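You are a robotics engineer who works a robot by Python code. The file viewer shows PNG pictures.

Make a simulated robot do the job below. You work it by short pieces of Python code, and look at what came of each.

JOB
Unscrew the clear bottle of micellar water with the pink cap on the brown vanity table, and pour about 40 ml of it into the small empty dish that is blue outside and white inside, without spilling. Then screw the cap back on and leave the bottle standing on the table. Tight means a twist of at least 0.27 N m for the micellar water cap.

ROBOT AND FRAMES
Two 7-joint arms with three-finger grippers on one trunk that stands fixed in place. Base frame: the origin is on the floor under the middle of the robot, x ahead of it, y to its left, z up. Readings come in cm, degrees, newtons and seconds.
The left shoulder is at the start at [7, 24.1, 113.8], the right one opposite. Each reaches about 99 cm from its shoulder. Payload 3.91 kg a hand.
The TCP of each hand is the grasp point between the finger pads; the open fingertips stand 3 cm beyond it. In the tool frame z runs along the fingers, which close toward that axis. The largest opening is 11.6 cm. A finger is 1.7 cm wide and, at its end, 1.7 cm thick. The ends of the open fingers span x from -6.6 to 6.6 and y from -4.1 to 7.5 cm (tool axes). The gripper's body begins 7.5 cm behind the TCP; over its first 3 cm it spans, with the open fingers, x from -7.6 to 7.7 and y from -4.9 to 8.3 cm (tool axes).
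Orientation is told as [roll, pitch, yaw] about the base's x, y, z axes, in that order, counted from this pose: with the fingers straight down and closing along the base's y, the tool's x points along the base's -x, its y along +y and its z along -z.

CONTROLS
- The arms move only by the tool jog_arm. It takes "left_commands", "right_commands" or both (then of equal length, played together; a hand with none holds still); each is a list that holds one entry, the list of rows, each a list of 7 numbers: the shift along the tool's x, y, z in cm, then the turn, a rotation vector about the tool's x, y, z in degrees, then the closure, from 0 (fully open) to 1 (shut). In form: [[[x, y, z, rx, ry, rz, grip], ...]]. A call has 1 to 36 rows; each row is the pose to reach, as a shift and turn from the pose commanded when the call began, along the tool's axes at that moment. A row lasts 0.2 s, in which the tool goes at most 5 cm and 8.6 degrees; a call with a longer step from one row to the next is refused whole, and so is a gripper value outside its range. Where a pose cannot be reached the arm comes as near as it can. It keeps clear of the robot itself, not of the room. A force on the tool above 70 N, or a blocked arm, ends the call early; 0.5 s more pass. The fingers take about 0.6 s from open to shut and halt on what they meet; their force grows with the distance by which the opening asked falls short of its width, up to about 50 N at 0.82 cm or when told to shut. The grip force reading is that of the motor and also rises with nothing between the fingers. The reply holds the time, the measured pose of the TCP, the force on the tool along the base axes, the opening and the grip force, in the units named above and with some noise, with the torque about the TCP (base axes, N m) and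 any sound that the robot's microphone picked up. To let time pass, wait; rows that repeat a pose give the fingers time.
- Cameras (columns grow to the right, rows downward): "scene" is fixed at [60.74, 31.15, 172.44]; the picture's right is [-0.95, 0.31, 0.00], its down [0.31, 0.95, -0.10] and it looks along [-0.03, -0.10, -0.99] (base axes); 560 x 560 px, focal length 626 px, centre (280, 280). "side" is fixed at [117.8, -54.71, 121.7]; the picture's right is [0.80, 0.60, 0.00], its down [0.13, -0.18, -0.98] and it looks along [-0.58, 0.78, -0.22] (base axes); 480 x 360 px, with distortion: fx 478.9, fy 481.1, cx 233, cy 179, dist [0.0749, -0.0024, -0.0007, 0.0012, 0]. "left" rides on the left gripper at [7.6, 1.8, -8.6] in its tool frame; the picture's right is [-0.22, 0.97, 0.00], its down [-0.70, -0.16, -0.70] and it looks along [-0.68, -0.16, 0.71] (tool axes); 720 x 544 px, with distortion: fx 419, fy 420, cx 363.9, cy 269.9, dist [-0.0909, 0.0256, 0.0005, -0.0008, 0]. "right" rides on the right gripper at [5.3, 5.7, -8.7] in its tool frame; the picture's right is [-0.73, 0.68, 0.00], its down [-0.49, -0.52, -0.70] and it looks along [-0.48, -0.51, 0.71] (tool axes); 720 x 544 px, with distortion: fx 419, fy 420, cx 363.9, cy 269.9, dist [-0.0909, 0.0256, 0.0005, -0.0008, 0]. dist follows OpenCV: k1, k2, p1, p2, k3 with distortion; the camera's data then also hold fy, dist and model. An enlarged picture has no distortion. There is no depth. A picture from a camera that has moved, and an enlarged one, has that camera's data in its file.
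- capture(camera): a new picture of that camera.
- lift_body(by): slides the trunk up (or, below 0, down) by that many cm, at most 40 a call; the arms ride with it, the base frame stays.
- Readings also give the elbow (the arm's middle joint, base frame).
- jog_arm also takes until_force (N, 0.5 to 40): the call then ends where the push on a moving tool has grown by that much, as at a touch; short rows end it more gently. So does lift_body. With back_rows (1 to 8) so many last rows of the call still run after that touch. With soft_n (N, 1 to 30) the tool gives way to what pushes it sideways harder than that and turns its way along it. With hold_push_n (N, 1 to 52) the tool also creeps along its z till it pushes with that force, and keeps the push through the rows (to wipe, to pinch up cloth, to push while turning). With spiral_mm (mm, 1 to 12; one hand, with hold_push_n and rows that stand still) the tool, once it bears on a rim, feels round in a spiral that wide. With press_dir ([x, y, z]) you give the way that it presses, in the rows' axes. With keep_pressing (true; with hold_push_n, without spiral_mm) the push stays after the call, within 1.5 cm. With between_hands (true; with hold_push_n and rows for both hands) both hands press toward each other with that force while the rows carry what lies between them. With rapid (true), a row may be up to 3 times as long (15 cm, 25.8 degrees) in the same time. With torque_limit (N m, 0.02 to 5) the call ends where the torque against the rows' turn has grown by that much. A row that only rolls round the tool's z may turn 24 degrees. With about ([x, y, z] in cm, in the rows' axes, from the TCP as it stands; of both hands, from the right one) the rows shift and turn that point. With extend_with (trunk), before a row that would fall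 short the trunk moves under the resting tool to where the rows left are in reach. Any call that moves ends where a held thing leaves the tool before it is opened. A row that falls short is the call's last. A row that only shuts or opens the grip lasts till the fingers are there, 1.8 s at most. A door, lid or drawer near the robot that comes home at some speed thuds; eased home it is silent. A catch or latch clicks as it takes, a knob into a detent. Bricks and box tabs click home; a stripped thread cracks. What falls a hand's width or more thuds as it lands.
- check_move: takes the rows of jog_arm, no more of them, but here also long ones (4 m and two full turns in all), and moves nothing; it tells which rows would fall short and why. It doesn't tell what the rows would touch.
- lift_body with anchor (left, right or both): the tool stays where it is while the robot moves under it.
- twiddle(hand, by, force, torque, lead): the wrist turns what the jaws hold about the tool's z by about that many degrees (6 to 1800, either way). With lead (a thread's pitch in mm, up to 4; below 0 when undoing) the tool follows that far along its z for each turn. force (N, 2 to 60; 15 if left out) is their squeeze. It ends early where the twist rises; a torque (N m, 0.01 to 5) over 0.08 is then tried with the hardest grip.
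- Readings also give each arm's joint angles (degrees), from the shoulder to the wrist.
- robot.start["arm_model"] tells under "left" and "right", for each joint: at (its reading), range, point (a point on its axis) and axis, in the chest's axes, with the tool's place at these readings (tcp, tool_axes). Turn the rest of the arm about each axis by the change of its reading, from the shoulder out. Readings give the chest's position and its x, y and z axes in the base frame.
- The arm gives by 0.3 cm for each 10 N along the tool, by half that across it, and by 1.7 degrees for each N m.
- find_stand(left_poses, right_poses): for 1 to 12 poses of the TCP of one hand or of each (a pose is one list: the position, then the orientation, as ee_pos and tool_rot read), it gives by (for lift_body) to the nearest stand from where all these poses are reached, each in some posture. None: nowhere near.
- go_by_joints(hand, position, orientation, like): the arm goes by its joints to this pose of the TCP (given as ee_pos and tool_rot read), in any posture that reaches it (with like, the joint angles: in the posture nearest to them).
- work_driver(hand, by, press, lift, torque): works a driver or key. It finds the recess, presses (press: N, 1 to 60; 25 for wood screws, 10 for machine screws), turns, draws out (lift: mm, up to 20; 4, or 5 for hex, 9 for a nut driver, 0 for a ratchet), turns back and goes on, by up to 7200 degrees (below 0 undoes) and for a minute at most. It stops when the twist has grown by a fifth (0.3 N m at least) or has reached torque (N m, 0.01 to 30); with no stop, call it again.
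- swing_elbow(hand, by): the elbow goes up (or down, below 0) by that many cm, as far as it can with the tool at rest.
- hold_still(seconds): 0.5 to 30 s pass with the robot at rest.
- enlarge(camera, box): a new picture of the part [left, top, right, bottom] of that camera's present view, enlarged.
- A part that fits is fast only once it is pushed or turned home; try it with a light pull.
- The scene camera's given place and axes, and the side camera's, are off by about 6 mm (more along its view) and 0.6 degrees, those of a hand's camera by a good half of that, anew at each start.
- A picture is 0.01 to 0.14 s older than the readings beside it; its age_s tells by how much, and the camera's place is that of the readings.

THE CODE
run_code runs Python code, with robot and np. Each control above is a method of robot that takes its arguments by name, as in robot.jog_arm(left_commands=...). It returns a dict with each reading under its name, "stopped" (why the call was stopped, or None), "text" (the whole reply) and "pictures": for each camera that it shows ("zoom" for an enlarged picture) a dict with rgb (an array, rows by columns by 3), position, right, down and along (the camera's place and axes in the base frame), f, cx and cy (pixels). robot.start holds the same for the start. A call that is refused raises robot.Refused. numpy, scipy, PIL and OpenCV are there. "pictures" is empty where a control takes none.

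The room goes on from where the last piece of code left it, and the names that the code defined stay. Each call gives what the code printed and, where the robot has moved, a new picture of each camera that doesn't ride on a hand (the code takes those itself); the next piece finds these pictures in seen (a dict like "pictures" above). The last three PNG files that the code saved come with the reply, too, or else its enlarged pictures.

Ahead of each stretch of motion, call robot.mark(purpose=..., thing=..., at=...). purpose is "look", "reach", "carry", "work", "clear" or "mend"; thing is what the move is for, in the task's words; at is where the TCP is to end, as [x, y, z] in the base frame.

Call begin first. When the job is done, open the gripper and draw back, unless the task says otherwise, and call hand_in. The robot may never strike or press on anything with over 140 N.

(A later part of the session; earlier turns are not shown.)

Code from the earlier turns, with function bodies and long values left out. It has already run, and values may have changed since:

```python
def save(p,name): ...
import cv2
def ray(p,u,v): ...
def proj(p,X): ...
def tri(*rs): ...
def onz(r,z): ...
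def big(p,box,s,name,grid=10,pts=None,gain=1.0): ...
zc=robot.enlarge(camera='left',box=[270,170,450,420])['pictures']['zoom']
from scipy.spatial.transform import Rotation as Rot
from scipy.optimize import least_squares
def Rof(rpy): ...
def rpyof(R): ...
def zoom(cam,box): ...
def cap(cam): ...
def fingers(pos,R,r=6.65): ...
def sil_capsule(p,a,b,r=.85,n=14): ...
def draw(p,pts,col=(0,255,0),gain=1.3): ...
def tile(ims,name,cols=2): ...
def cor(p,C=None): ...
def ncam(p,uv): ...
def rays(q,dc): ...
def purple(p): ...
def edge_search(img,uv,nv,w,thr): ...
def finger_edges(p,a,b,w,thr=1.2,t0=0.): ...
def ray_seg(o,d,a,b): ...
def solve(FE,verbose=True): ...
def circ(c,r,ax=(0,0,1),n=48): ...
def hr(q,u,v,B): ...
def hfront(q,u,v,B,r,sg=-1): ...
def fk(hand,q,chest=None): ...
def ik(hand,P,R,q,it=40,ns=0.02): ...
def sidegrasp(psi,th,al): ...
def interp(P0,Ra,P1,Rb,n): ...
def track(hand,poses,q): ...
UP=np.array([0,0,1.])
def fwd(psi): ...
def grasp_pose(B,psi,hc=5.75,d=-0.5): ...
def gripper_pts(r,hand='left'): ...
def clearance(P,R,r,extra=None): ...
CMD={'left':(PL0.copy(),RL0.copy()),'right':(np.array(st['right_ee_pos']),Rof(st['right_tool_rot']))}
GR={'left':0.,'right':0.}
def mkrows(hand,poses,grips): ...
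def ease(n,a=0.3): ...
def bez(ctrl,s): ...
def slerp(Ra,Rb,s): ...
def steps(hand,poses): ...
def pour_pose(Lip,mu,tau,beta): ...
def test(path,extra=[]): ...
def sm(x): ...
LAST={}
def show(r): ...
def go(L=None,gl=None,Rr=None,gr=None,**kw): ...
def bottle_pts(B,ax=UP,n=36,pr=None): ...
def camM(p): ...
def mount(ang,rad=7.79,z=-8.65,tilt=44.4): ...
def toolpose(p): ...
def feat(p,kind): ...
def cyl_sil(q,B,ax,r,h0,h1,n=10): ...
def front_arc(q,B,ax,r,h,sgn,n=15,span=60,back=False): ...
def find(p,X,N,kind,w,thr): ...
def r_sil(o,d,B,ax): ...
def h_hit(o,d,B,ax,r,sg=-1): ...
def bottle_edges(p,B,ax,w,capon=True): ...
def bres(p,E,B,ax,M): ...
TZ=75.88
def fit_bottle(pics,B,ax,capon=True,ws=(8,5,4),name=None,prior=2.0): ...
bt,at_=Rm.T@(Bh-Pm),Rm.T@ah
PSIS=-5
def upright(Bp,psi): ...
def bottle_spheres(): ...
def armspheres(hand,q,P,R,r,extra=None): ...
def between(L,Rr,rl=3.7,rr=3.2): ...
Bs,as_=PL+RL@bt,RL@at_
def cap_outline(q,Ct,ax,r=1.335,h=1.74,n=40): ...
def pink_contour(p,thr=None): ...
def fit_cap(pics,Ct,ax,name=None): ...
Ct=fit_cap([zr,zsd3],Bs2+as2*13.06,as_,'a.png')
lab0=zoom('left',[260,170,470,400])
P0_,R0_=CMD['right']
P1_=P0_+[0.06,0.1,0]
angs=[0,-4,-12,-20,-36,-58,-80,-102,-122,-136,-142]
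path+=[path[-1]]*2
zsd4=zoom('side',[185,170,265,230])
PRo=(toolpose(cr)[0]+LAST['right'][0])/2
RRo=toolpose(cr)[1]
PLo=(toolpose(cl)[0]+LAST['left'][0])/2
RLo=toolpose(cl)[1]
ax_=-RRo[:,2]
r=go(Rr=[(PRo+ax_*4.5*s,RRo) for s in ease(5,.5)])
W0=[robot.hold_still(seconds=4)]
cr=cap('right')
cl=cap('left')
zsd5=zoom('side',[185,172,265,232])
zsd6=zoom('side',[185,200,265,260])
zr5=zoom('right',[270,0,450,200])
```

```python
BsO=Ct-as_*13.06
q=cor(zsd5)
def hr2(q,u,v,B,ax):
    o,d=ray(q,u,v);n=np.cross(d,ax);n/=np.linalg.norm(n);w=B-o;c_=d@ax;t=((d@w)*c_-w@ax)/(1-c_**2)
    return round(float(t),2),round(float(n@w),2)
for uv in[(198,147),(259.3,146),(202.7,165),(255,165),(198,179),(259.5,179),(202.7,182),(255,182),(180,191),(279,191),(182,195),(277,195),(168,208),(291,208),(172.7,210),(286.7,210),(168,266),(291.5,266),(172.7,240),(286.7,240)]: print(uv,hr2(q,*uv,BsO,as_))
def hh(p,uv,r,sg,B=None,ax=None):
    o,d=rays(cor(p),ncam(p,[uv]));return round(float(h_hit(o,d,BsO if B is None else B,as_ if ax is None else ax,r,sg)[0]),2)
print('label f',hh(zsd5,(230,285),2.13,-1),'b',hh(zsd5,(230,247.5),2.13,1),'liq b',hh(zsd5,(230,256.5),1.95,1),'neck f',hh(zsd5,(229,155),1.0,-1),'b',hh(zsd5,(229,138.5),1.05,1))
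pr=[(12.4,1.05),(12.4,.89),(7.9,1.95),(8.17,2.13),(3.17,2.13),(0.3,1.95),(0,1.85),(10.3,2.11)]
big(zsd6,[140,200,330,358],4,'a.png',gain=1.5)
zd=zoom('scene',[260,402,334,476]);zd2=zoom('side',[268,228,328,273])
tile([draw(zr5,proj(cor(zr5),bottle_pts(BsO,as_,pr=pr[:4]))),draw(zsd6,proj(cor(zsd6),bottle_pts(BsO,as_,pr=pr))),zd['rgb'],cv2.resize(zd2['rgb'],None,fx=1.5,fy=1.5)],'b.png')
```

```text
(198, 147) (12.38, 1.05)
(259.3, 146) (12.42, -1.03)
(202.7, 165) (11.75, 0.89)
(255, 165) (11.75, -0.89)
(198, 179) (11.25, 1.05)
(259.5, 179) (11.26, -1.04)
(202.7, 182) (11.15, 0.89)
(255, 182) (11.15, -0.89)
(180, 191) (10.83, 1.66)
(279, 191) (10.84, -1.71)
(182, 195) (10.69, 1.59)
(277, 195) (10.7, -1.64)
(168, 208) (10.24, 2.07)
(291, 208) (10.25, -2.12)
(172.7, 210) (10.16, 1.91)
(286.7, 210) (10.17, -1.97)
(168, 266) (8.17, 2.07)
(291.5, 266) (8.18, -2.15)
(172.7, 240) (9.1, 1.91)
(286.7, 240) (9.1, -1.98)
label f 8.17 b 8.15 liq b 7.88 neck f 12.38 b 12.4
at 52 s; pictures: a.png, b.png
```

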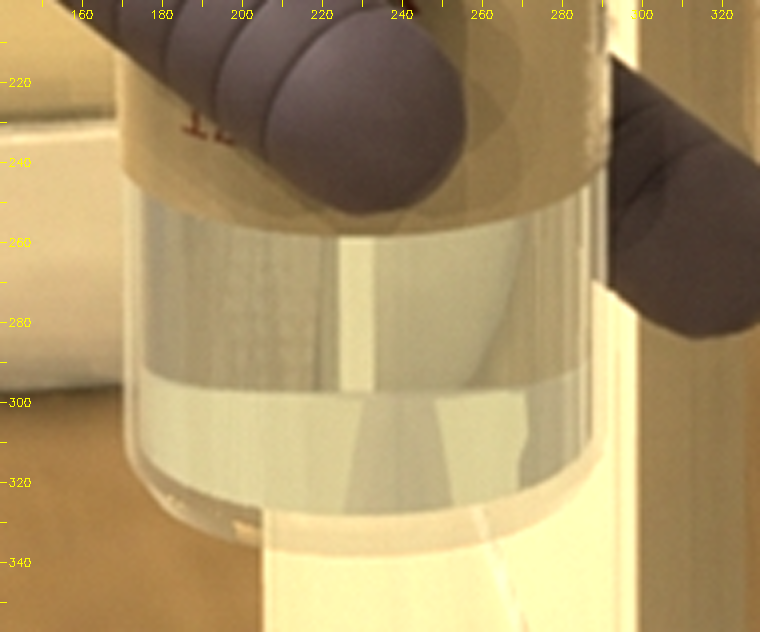

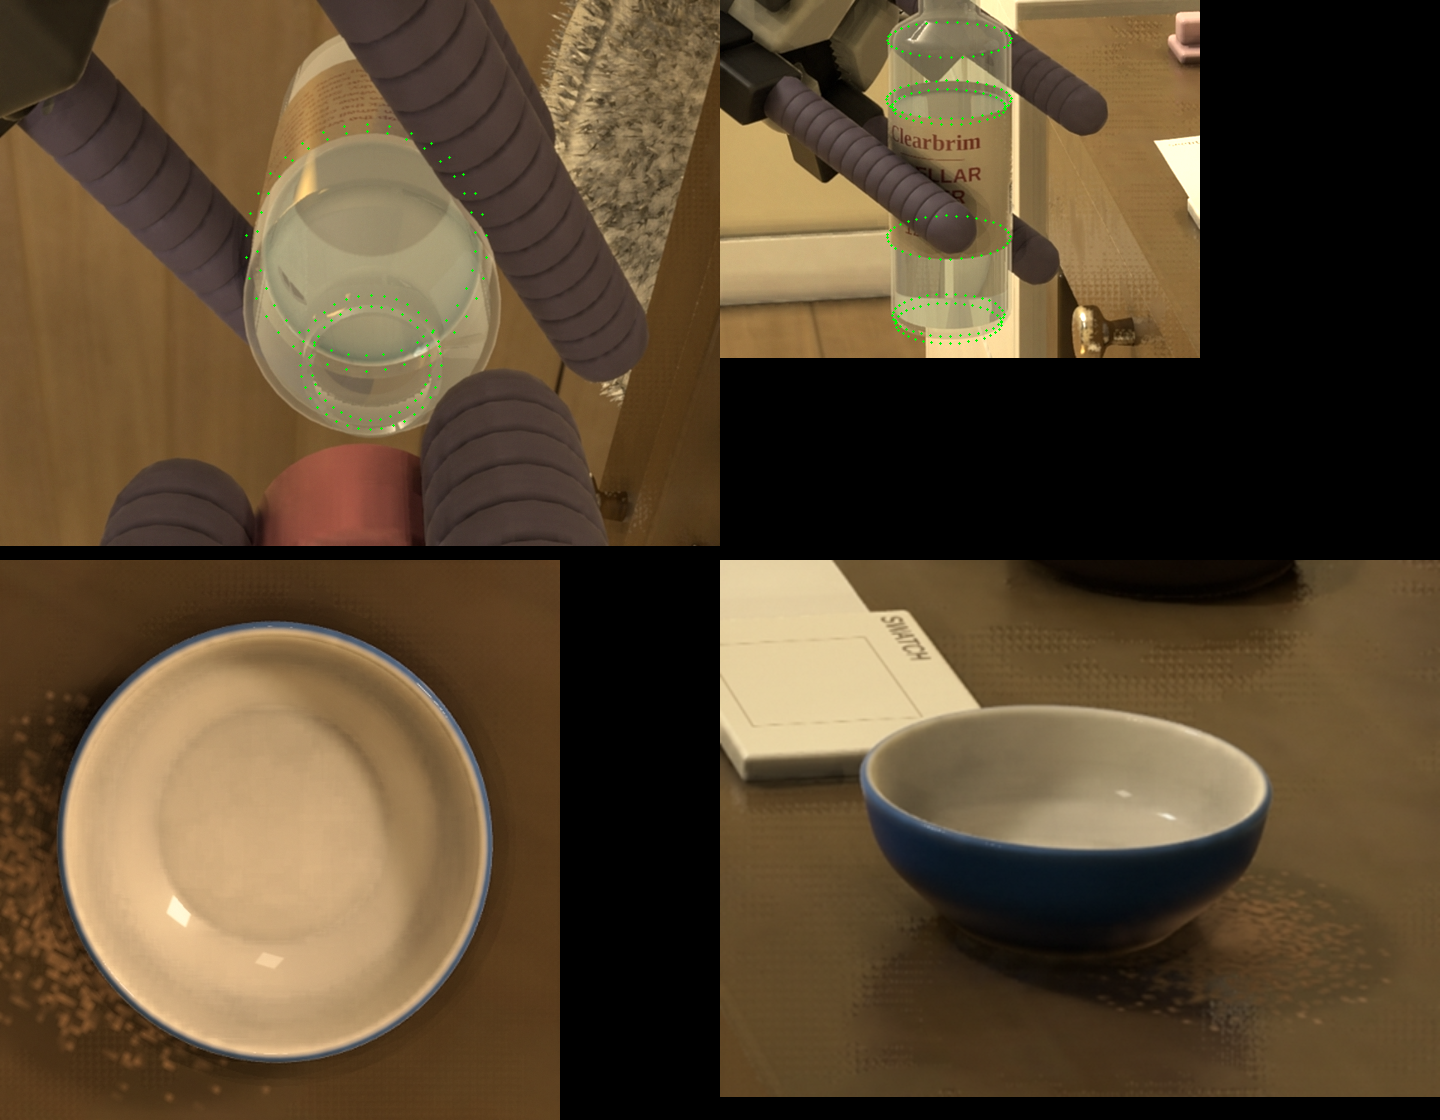

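```python
print('inner bottom',hh(zsd6,(231,328.3),1.93,-1),'outer',hh(zsd6,(231,338.7),1.9,-1),'label0',hh(zsd6,(231,258.5),2.13,-1))
HP=np.array([0.55,0.62,10.15,10.45,10.7,11.15,12.39]);RP=np.array([1.88,1.95,1.95,1.87,1.61,.89,.89])
hs=np.linspace(HP[0],HP[-1],600);rs_=np.interp(hs,HP,RP);dh=hs[1]-hs[0]
def vol(tau,lev):  # lev: surface height over the bottle's base centre
    t=np.radians(tau);s=np.clip((hs*np.cos(t)-lev)/max(np.sin(t),1e-6)/rs_,-1,1)
    return float((rs_**2*(np.arccos(s)-s*np.sqrt(1-s*s))).sum()*dh)
def liplev(tau): t=np.radians(tau);return 12.39*np.cos(t)-.89*np.sin(t)
print('cap',vol(0,13),'V0',vol(0,7.88))
for t in range(72,92,1): print(t,[round(vol(t,liplev(t)+hd),1) for hd in(0,.1,.2,.4)],end=' | ')
# bottle in the left tool, refreshed
bt2=RLo.T@(BsO-PLo);print('\nbt',bt,bt2,at_,RLo.T@as_)
qd=cor(zd);print('dish',np.mean([onz(ray(qd,*uv),TZ+2.9) for uv in[(57.5,282),(493,282),(275,61),(275,503)]],0))
```

```text
inner bottom 0.57 outer 0.18 label0 3.18
cap 125.96153074846745 V0 87.56421654523206
72 [99.7, 102.3, 104.7, 109.3] | 73 [97.5, 100.2, 102.8, 107.7] | 74 [95.0, 97.9, 100.7, 105.9] | 75 [92.2, 95.3, 98.3, 103.9] | 76 [89.0, 92.3, 95.6, 101.6] | 77 [85.3, 88.9, 92.4, 99.0] | 78 [81.2, 85.0, 88.8, 95.9] | 79 [76.9, 80.8, 84.7, 92.3] | 80 [72.4, 76.5, 80.5, 88.3] | 81 [67.9, 71.9, 76.0, 84.1] | 82 [63.2, 67.3, 71.4, 79.7] | 83 [58.5, 62.6, 66.8, 75.1] | 84 [53.8, 57.9, 62.1, 70.5] | 85 [49.1, 53.2, 57.4, 65.8] | 86 [44.4, 48.5, 52.6, 61.0] | 87 [39.8, 43.8, 47.9, 56.3] | 88 [35.3, 39.2, 43.3, 51.6] | 89 [30.9, 34.7, 38.7, 46.9] | 90 [26.6, 30.4, 34.2, 42.3] | 91 [22.6, 26.1, 29.9, 37.7] | 
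bt [ 1.74 -5.04  1.31] [ 1.86 -5.25  1.42] [-0.46  0.82 -0.34] [-0.46  0.82 -0.34]
dish [63.46 44.66 78.78]
at 52 s; pictures: none, as the robot has not moved
```

```python
bt=(bt+bt2)/2;TZ=75.92;D0=np.array([63.45,44.66,TZ])
MU=-54;PSP=MU+70;m_=fwd(MU)
def pose_lip(Lip,tau,psi=PSP,mu=MU):
    m=fwd(mu);Pu,Ru=upright(np.zeros(3),psi);Rt=Rot.from_rotvec(np.cross(UP,m)*np.radians(tau)).as_matrix()
    return Lip+Rt@(Pu-(UP*12.39+m*.97)),Rt@Ru
def bottle_surf():
    P=np.vstack([circ(bt+at_*h,r_,at_,16) for h,r_ in[(0.1,1.9),(.5,2.12),(3,2.12),(5,2.12),(7,2.12),(8,2.12),(9,2.12),(10.3,2.12),(11.2,1.05),(12.4,1.05)]]);return np.c_[P,np.zeros(len(P))]
BS=bottle_surf()
def clr(P,R): c_=clearance(P,R,3.7,BS);return np.round([c_[0],c_[1],c_[3],c_[4]],1)
for t in(70,76,80,84,87,90):
    print(t,[(h,clr(*pose_lip(D0+UP*h-m_*.8,t)).tolist()) for h in(5.5,6.5,7.5,8.5)])
def liph(t): return np.interp(t,[70,76,80,84,87,90],[8.3,7.0,6.3,5.8,5.5,5.3])
def pour(t): return pose_lip(LIPXY+UP*liph(t),t)
LIPXY=D0-m_*.8
Lip0=PLo+RLo@(bt+at_*12.39)+m_*.97;Lip1=LIPXY+UP*liph(70)
S=ease(22,.35)
def tilt_path(S):
    out=[]
    for s in S:
        P,R=pose_lip(bez([Lip0,Lip0+[0,12,0],Lip1+[0,-1,7],Lip1],s),70*sm((s-.12)/.88)**1.0,PSIS+(PSP-PSIS)*sm(s))
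        out.append((P,R))
    return out
L=tilt_path(S);print(steps('left',L));print([clr(*x).tolist() for x in L[6:]])
print(between(L,[CMD['right']]*len(L),rr=2.1))
print(robot.check_move(left_commands=[mkrows('left',L+[pour(t) for t in(74,78,82,86,90)],.585)])['text'])
```

```text
70 [(5.5, [-0.3, 0.2, 4.3, 0.0]), (6.5, [0.7, 0.9, 4.3, 0.5]), (7.5, [1.7, 1.6, 4.3, 1.5]), (8.5, [2.7, 1.9, 4.3, 2.5])]
76 [(5.5, [0.4, 0.5, 4.3, 0.7]), (6.5, [1.4, 1.4, 4.3, 1.7]), (7.5, [2.4, 2.1, 4.3, 2.4]), (8.5, [3.4, 2.6, 4.5, 3.2])]
80 [(5.5, [0.9, 0.8, 4.3, 1.2]), (6.5, [1.9, 1.7, 4.3, 1.9]), (7.5, [2.9, 2.5, 4.4, 2.7]), (8.5, [3.9, 3.1, 4.8, 3.6])]
84 [(5.5, [1.4, 1.0, 4.3, 1.4]), (6.5, [2.4, 2.0, 4.4, 2.2]), (7.5, [3.4, 2.9, 4.7, 3.1]), (8.5, [4.4, 3.5, 5.1, 3.9])]
87 [(5.5, [1.8, 1.2, 4.4, 1.7]), (6.5, [2.8, 2.2, 4.6, 2.5]), (7.5, [3.8, 3.2, 5.0, 3.4]), (8.5, [4.8, 3.8, 5.3, 4.3])]
90 [(5.5, [2.0, 1.3, 4.5, 2.0]), (6.5, [3.0, 2.3, 4.8, 2.8]), (7.5, [4.0, 3.3, 5.2, 3.7]), (8.5, [5.0, 4.2, 5.4, 4.6])]
(np.float64(2.603731266432599), np.float64(7.469205059890414))
[[8.0, 9.3, 22.7, 14.5], [7.2, 7.2, 21.3, 13.4], [6.5, 5.6, 19.3, 12.3], [6.0, 4.0, 16.7, 9.9], [5.8, 3.1, 14.3, 8.2], [5.7, 2.8, 12.1, 7.0], [5.6, 2.9, 10.2, 5.5], [5.6, 3.5, 8.6, 4.9], [5.6, 2.9, 7.3, 4.8], [5.4, 2.4, 6.3, 4.6], [4.8, 2.2, 5.6, 4.3], [4.2, 2.2, 5.0, 3.8], [3.5, 2.1, 4.6, 3.3], [3.0, 2.0, 4.4, 2.8], [2.6, 1.9, 4.3, 2.5], [2.5, 1.8, 4.3, 2.3]]
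(array([3.3, 3.2, 3.2, 3.4, 4.2, 5.5, 6.8, 7.9, 9. , 8.9, 8.4, 7.6, 6.6, 5.6, 4.7, 3.3, 2.1, 1.6, 1.3, 1.2, 1.3, 1.4]), array([ 114.,  -15.,  -27.,  116.,   22.,   49., -124.]), array([ 112.,  -10.,   75.,   57.,   86.,  105., -156.]), np.float64(0.0), np.float64(0.0))
every row is in reach
at 52 s; pictures: scene, side
```

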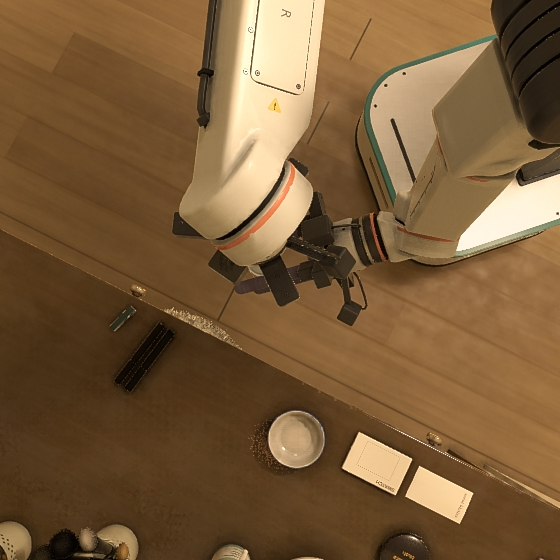

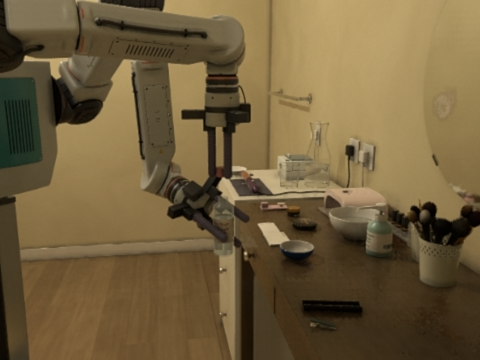

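```python
PRh,RRh=CMD['right'];PRa=PRh+[2.5,-7.5,0]
Rr=[(PRh+(PRa-PRh)*sm((s-.08)/.7),RRh) for s in S]
print(between(L,Rr,rr=2.1)[0])
robot.mark(purpose='carry',thing='bottle of micellar water',at=L[-1][0].round(1).tolist())
r=go(L,.585,Rr,1.0)
cl=cap('left');zd=zoom('scene',[250,390,390,530]);zd2=zoom('side',[250,200,350,275]);tile([cl['rgb'],zd['rgb'],cv2.resize(zd2['rgb'],None,fx=1.5,fy=1.5)],'a.png')
print(toolpose(cl)[0],rpyof(toolpose(cl)[1]),CMD['left'][0],rpyof(CMD['left'][1]))
```

```text
[ 3.3  3.2  3.2  3.4  4.3  5.9  7.8  9.7 11.3 11.9 12.1 11.9 11.5 10.9 10.   8.4  7.4  6.8  6.7  6.7  6.9  7.1]
stopped: None t 56.3
left [59.38 51.59 83.43] [56.3, 41.8, -64.4] err [-0.15  0.09 -0.01] [ 0.02 -0.18  0.05] F [0.6, 0.1, -1.9] T [0.01, -0.03, 0.0] w 5.68 gf 45.7 q [117.4, -10.0, -23.7, 116.7, 21.6, 53.9, -130.8] elb [40.81, 19.21, 128.14]
right [ 62.59  12.1  103.45] [0.6, 0.4, 7.1] err [ 0.07 -0.01 -0.11] [-0.01 -0.02 -0.03] F [0.1, 0.5, -0.7] T [-0.07, 0.01, 0.02] w 2.48 gf 49.4 q [114.0, 0.4, 73.2, 67.1, 87.3, 102.1, -157.0] elb [41.1, -21.29, 128.02]
["left joints allow a turn about the tool's z of: [40.0, -360.0]", "right joints allow a turn about the tool's z of: [330.0, -10.0]", 'chest position: [0.5, 0.17, 113.92]']
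[59.46 51.64 83.51] [ 56.19  41.7  -64.43] [59.53 51.5  83.44] [ 56.08  41.86 -64.6 ]
at 57 s; pictures: scene, side, a.png
```

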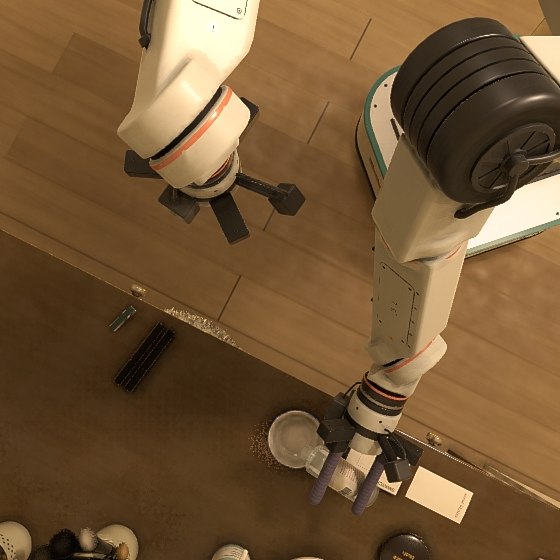

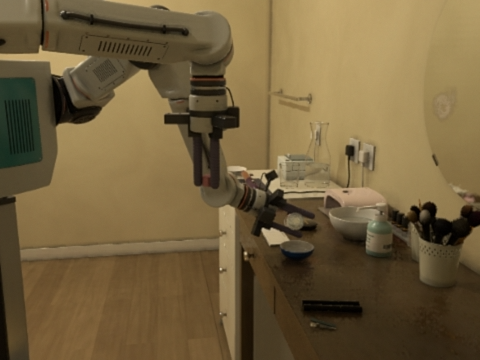

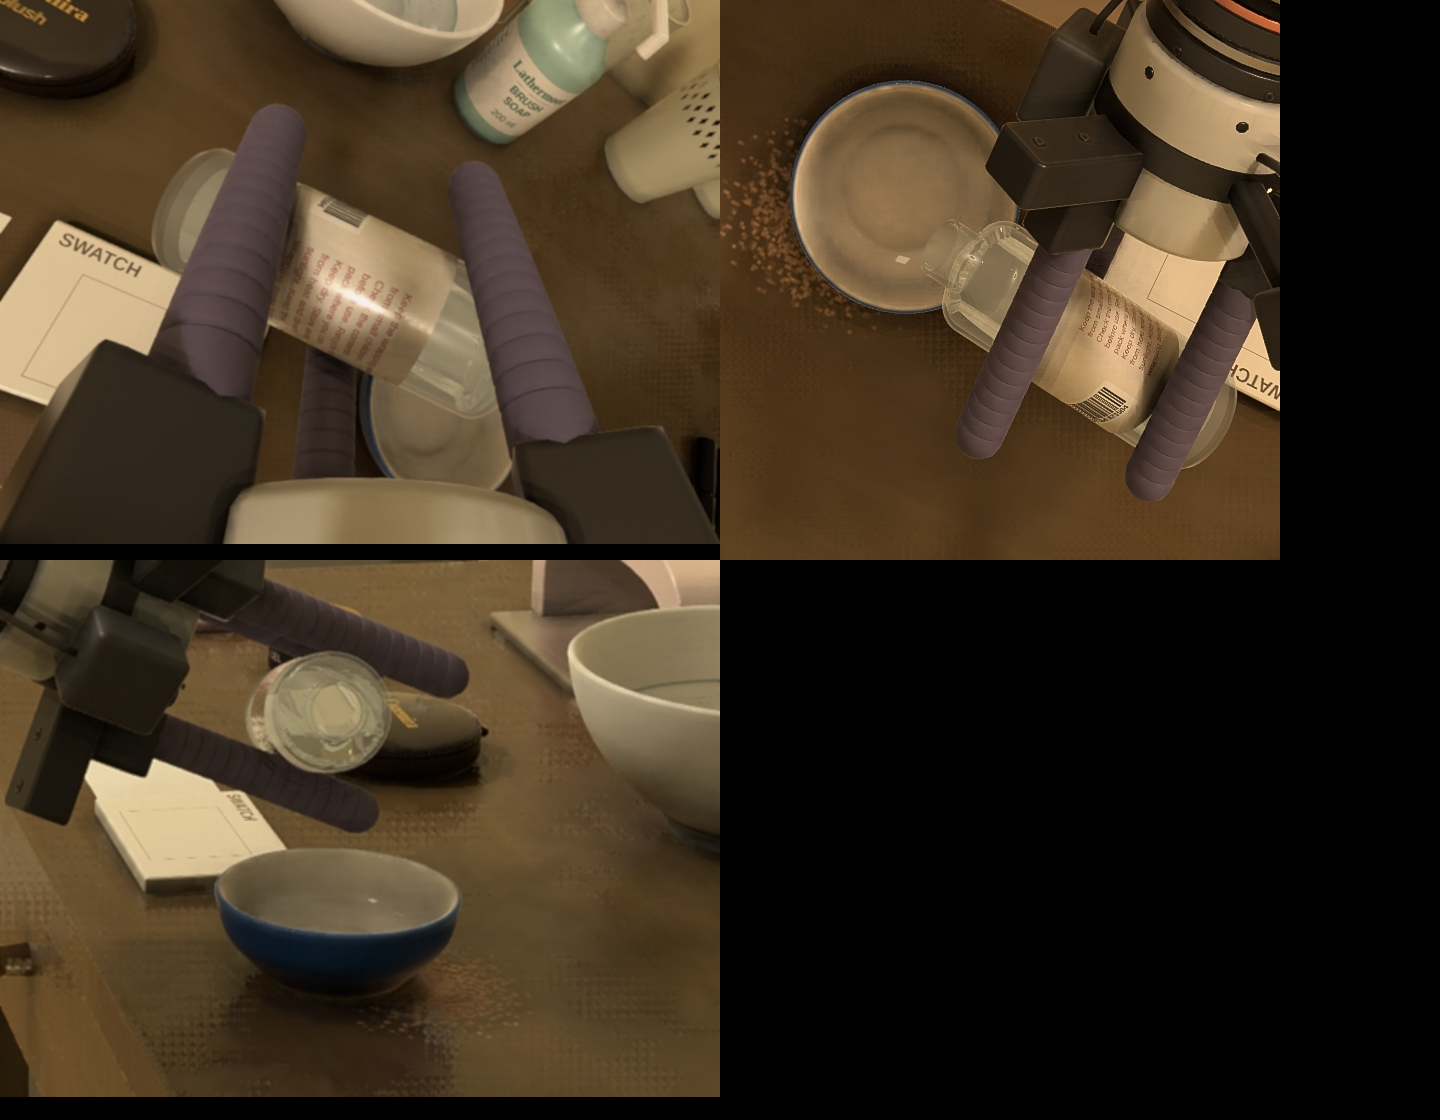

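```python
from scipy.optimize import brentq
def surf_outline(B,ax,V,n=120):
    tau=np.degrees(np.arccos(ax[2]));lev=brentq(lambda l:vol(tau,l)-V,-3,14);t=np.radians(tau)
    dn=-(UP-ax*ax[2]);dn/=np.linalg.norm(dn);sd=np.cross(ax,dn);P=[]
    for h in np.linspace(HP[0],HP[-1],n):
        r_=np.interp(h,HP,RP);s=(h*np.cos(t)-lev)/np.sin(t)
        if abs(s)<r_:
            w=np.sqrt(r_*r_-s*s)
            for y in([-w,w] if h>HP[0] else np.linspace(-w,w,15)): P.append(B+ax*h+dn*s+sd*y)
    return np.array(P),tau,lev
def state():
    cl=cap('left');P,R=toolpose(cl);return P+R@bt,R@at_,cl
Bn,an,cl=state();SO,tau,lev=surf_outline(Bn,an,87.5,50);print(tau,lev,'lip',Bn+an*12.39-(UP-an*an[2])/np.sin(np.radians(tau))*.97-D0)
prO=[(12.39,1.05),(10.3,2.11),(8.17,2.13),(3.17,2.13),(.55,1.95)]
za=zoom('left',[130,130,290,290]);zb=zoom('left',[380,260,540,430]);zc_=zoom('scene',[275,415,370,510])
def ov(p,SO,B,ax):
    im=draw(p,proj(cor(p),SO),(255,0,0),1.5)
    for q_ in proj(cor(p),bottle_pts(B,ax,pr=prO,n=24)): cv2.circle(im,(int(round(q_[0])),int(round(q_[1]))),1,(0,255,0),-1)
    return im
tile([ov(p,SO,Bn,an) for p in(za,zb,zc_,zd2)],'a.png')
tile([draw(p,[],gain=1.5) for p in(za,zb,zc_)],'b.png')
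```

```text
69.82748125802897 2.793213155332872 lip [-0.53  0.81  8.41]
at 57 s; pictures: a.png, b.png
```

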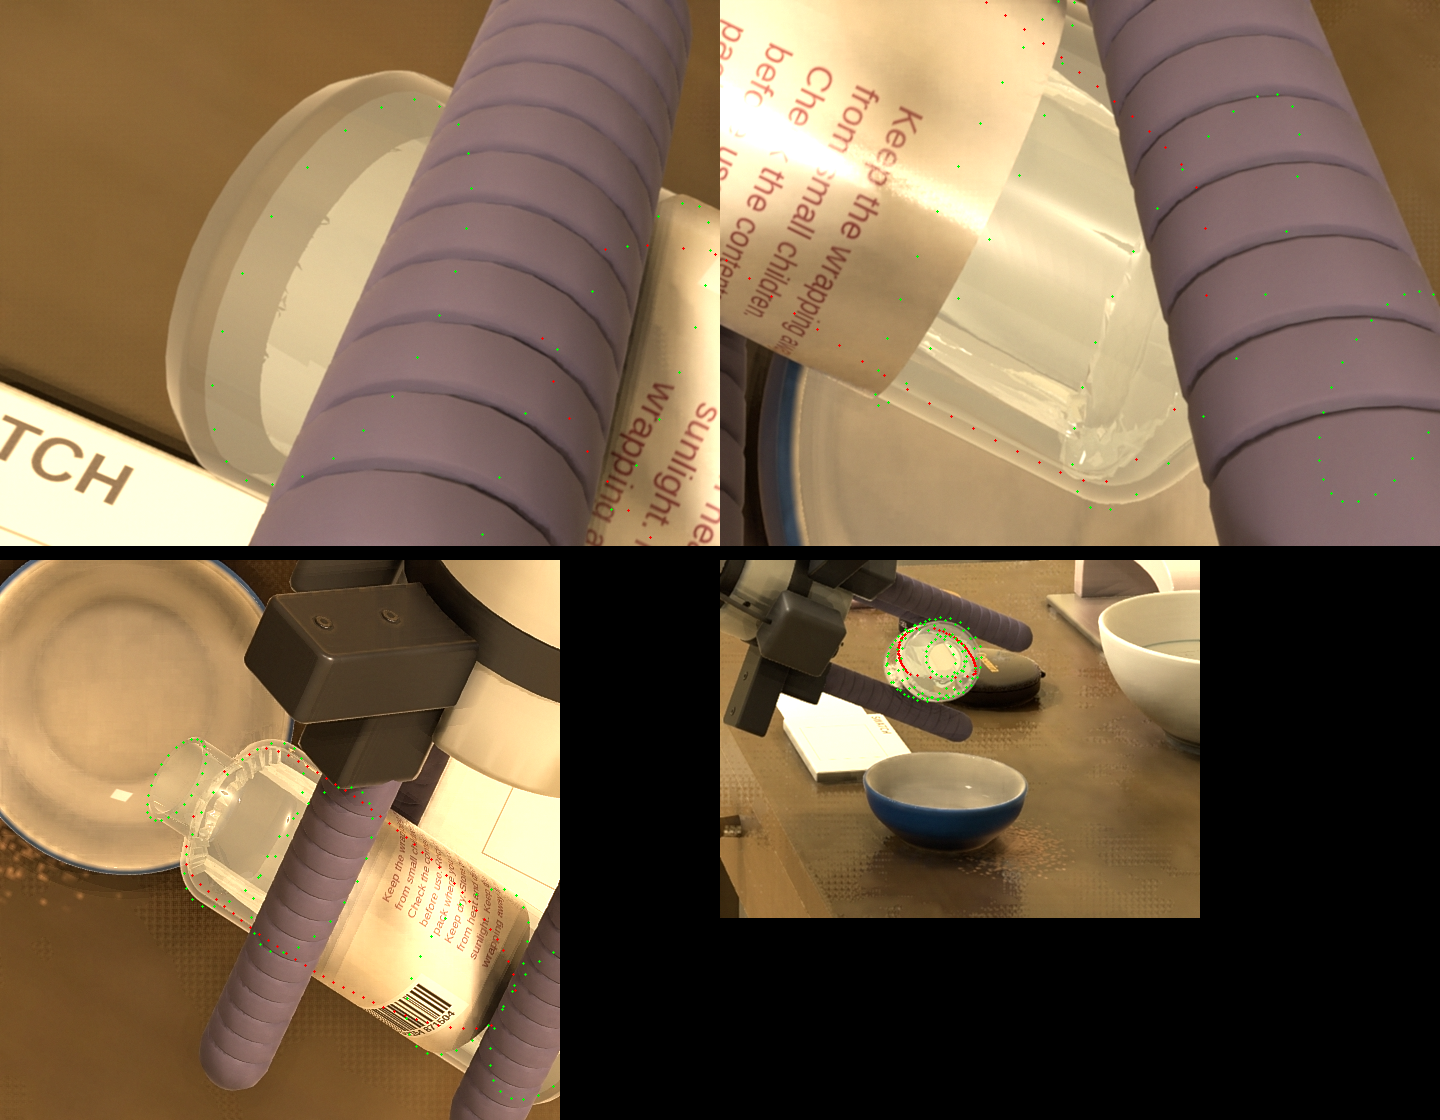

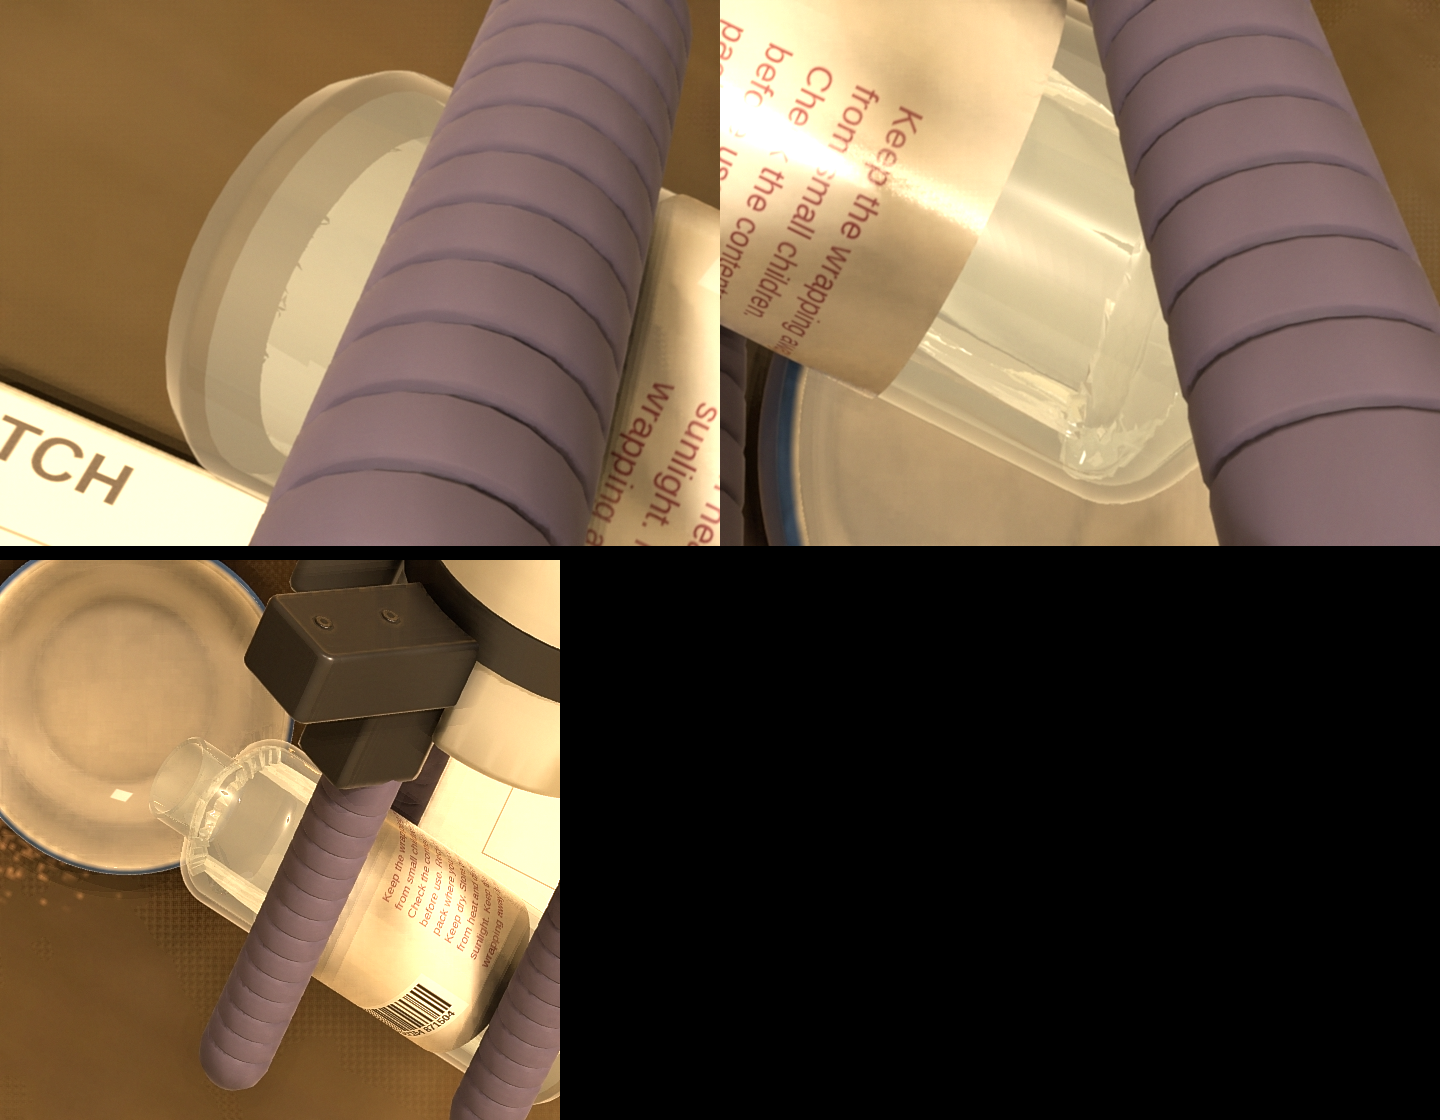

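```python
dry=dict(sc=zoom('scene',[260,402,334,476]),sd=zoom('side',[268,215,335,265]),lf=zoom('left',[350,370,530,500]))
LIPXY=D0-m_*.7+[0.05,-.12,0]
taus=[70.6,72.2,74.2,76.2,77.8,79.1,80.2,81.2,82.1,82.9,83.6,84.0,84.2]
L=[pour(t) for t in taus]
robot.mark(purpose='work',thing='micellar water',at=L[-1][0].round(1).tolist())
r=go(L,.585)
a1=zoom('side',[268,215,335,265]);a2=zoom('scene',[260,402,334,476]);a3=cap('left')
tile([draw(a1,[],gain=1.5),draw(a2,[],gain=1.3),a3['rgb']],'a.png')
```

```text
stopped: None t 59.8
left [59.59 51.4  82.73] [51.0, 55.7, -68.6] err [-0.06  0.12  0.06] [-0.14  0.24 -0.12] F [0.1, 0.3, -0.6] T [0.02, -0.05, 0.01] w 5.58 gf 45.3 q [113.1, -15.1, -24.8, 113.4, 35.3, 52.4, -147.7] elb [41.74, 15.7, 125.14]
right [ 62.6   12.09 103.44] [0.6, 0.4, 7.1] err [ 0.08 -0.02 -0.12] [-0.01 -0.02 -0.03] F [0.7, 0.1, -0.6] T [0.0, -0.04, -0.01] w 2.48 gf 49.8 q [114.1, 0.3, 73.2, 67.0, 87.3, 102.3, -157.1] elb [41.08, -21.02, 127.58]
["left joints allow a turn about the tool's z of: [20.0, -360.0]", 'chest position: [0.55, 0.2, 113.55]']
at 60 s; pictures: scene, side, a.png
```

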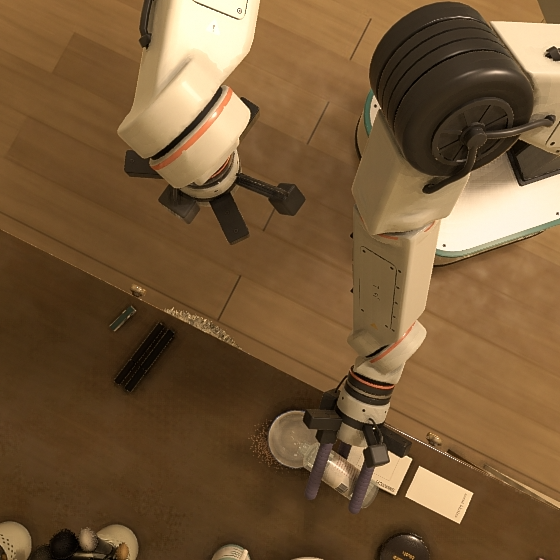

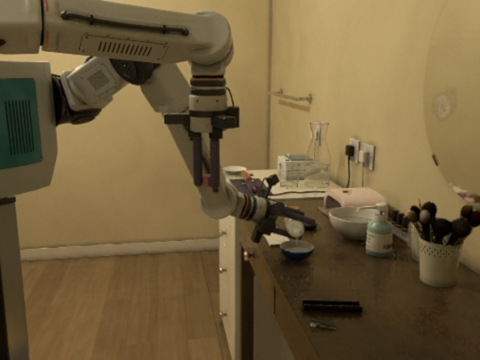

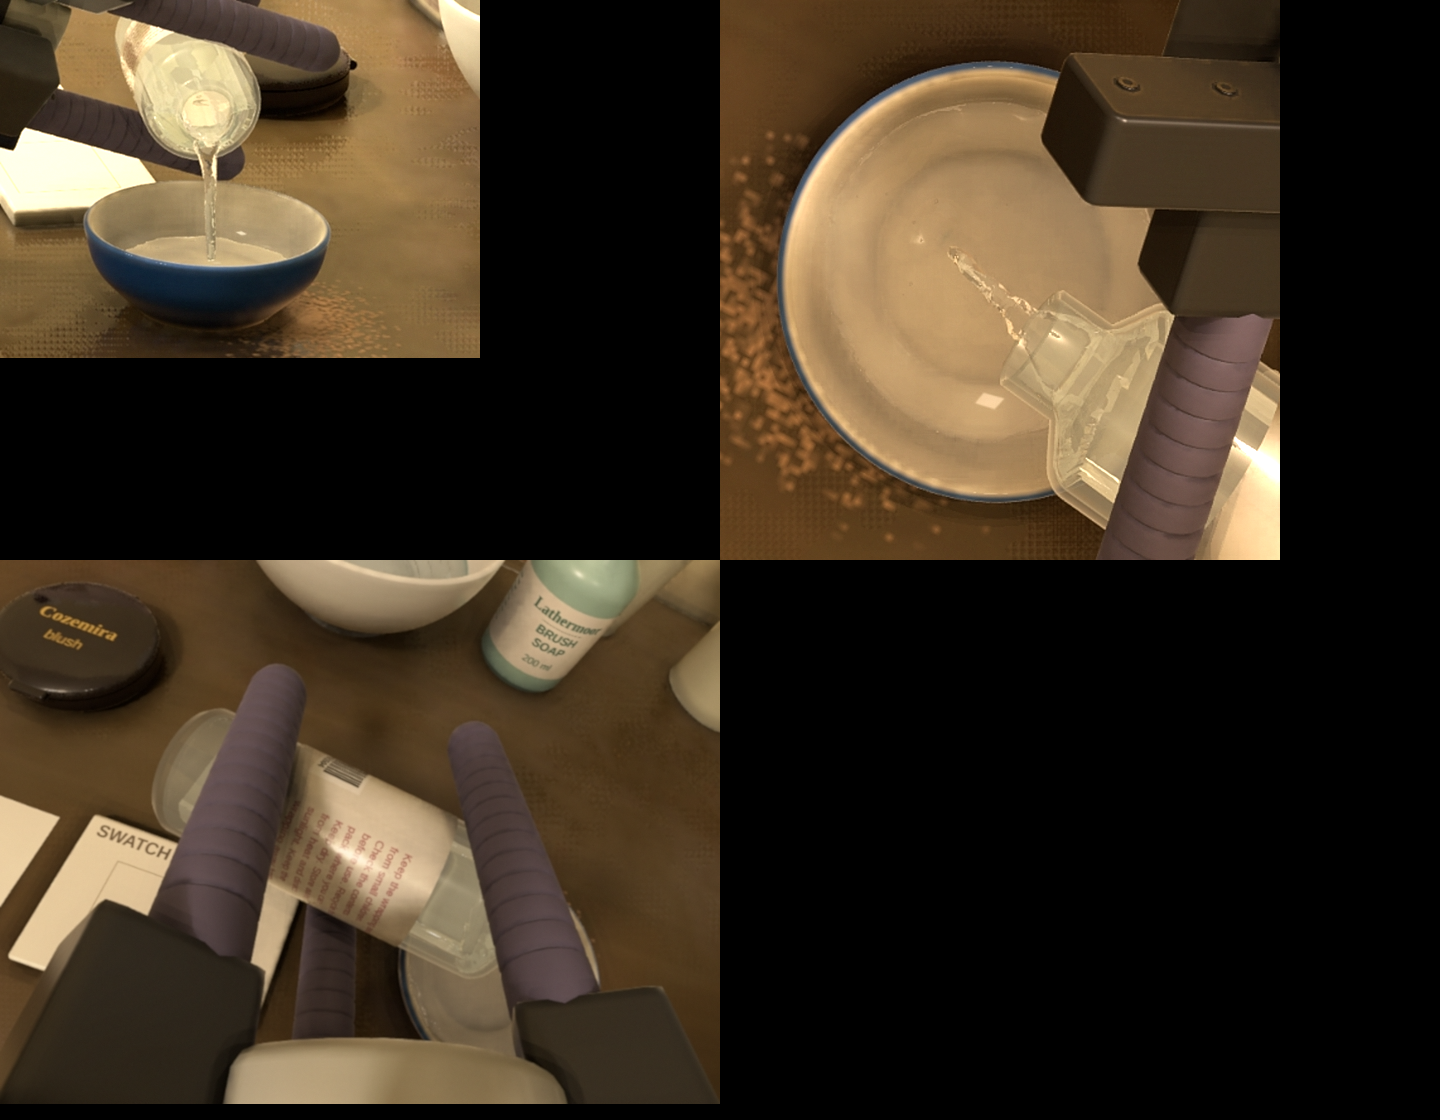

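```python
b1=zoom('side',[268,215,335,265]);b2=zoom('scene',[260,402,334,476])
big(b1,[70,150,350,340],4,'a.png',gain=1.6);big(b2,[40,40,520,520],2,'b.png',gain=1.3,grid=20)
big(dry['sd'],[70,150,350,340],4,'c.png',gain=1.6)
Bn,an,cl=state();print(np.degrees(np.arccos(an[2])))
```

```text
84.28235675248717
at 65 s; pictures: a.png, b.png, c.png
```

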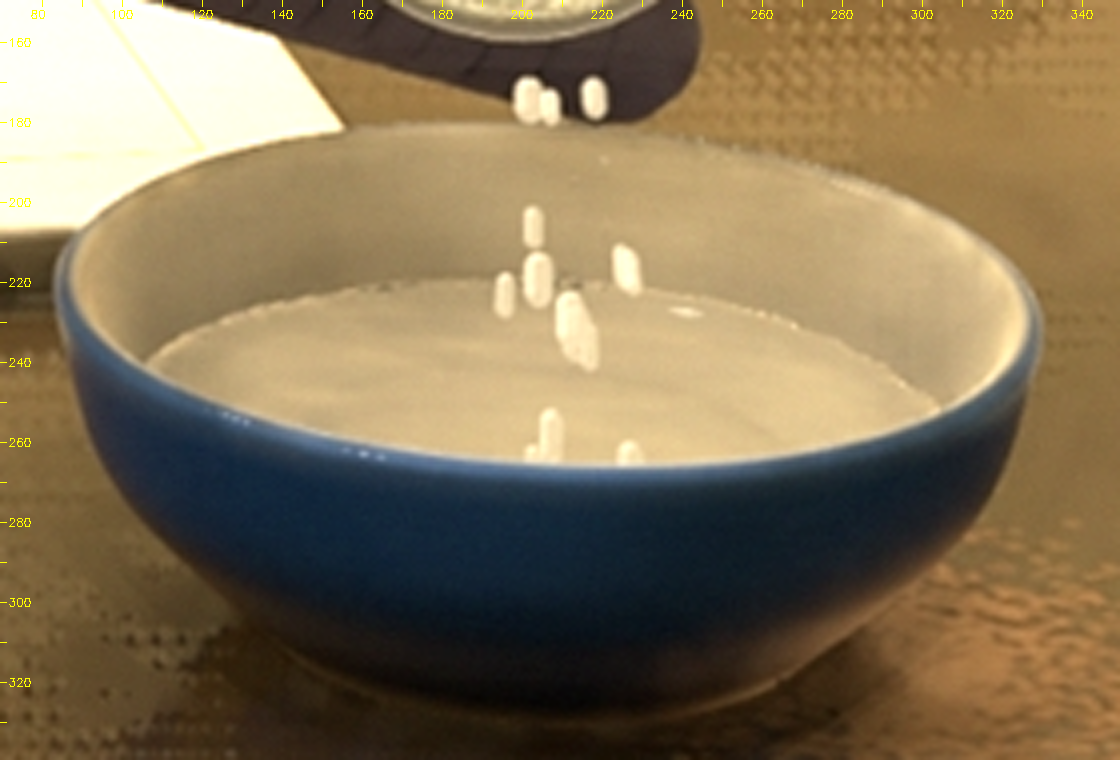

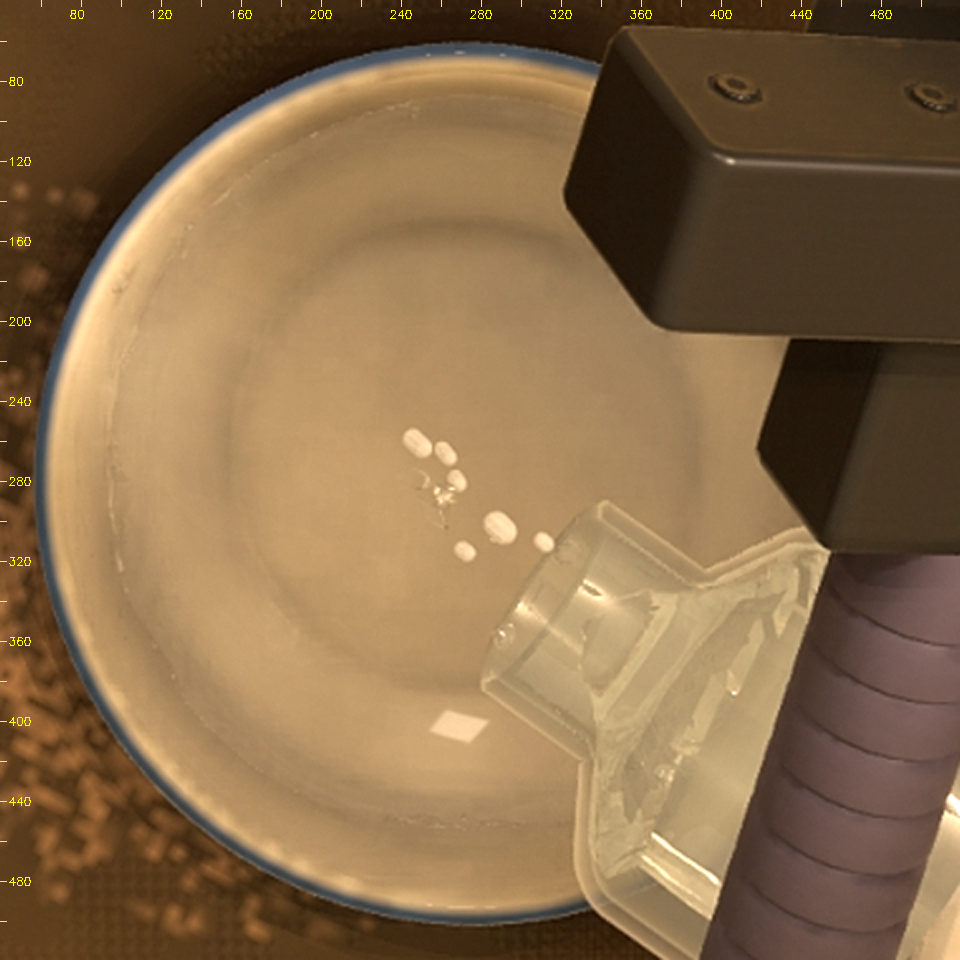

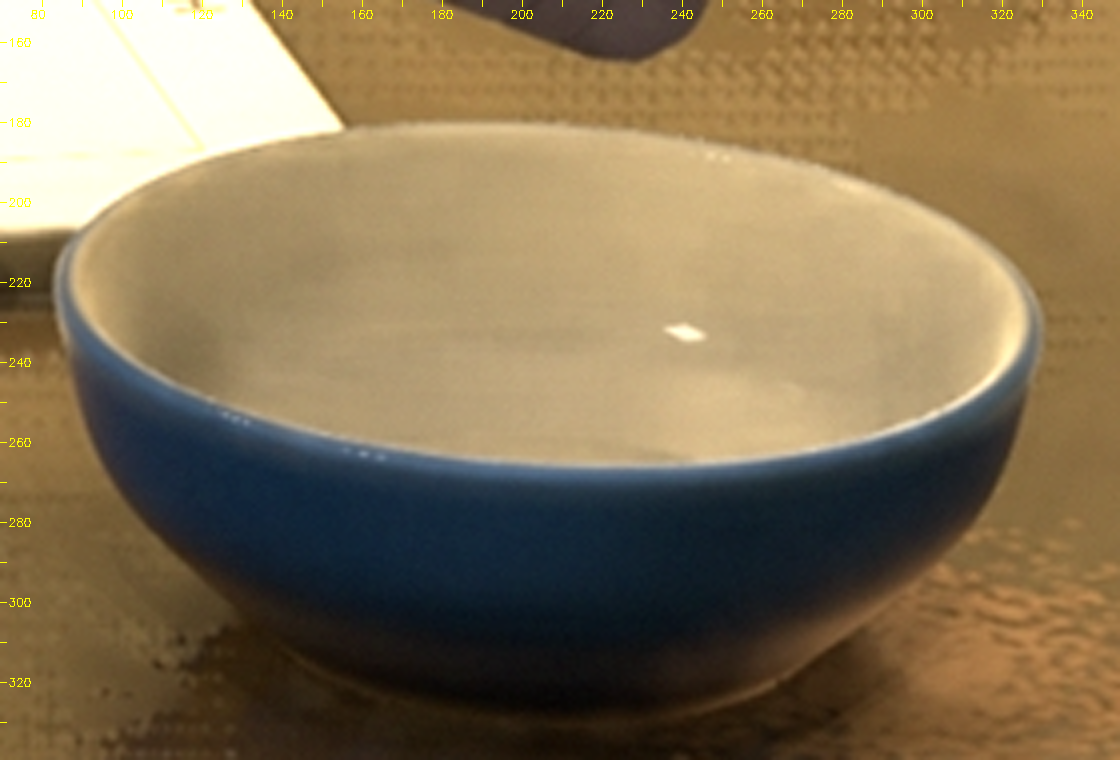

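```python
def fit_circle(obs,x0,fix_xy=None):
    def res(x):
        c_=np.r_[fix_xy if fix_xy is not None else x[2:4]];r=[]
        for p,uvs in obs:
            o,d=rays(cor(p),ncam(p,uvs));P=o+d*((TZ+x[0]-o[2])/d[:,2])[:,None]
            r+=list((np.linalg.norm(P[:,:2]-c_,axis=1)-x[1])*(.4 if p['cam']=='side' else 1))
        return r
    s=least_squares(res,x0);return s.x.round(3),np.abs(s.fun).max().round(3)
rim=fit_circle([(b2,[(58,282),(275,61),(275,502),(120,128),(120,437)]),(b1,[(84,219),(330,233),(190,180.5),(300,199),(110,192)])],[2.9,4.2,63.45,44.66]);print('rim',rim)
DC=rim[0][2:]
print('liq',fit_circle([(b2,[(96,260),(247,93),(200,105),(150,140),(134,153),(127,378),(180,431),(270,453),(99,310)]),(b1,[(107,240),(125,229.5),(150,222.5),(180,219.5),(230,221.5),(265,229.5),(290,241.5),(304,251)])],[1.6,3.5],DC))
print('ring',fit_circle([(dry['sc'],[(158,265),(270,151),(386,270),(272,384),(191,186),(352,187),(192,348)])],[.6,2.2],DC))
# outer profile from the side silhouette
sil=[(87,235),(90,248),(96,262),(105,276),(117,290),(130,302),(145,313),(327,248),(323,261),(315,276),(304,289),(290,301),(275,313)]
o,d=rays(cor(b1),ncam(b1,sil))
for h in np.arange(.2,2.9,.3):
    P=o+d*((TZ+h-o[2])/d[:,2])[:,None];print(round(h,1),np.linalg.norm(P[:,:2]-DC,axis=1).min().round(2),end=' | ')
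big(zc,[260,30,460,200],5,'a.png',gain=1.2)
c1=zoom('side',[268,215,335,265]);big(c1,[70,100,350,340],4,'b.png',gain=1.6)
```

```text
rim (array([ 3.05,  4.21, 63.49, 44.62]), np.float64(0.034))
liq (array([1.83, 3.52]), np.float64(0.049))
ring (array([1.19, 2.26]), np.float64(0.025))
0.2 2.42 | 0.5 2.78 | 0.8 3.1 | 1.1 3.39 | 1.4 3.58 | 1.7 3.77 | 2.0 3.93 | 2.3 4.03 | 2.6 4.07 |
at 69 s; pictures: a.png, b.png
```

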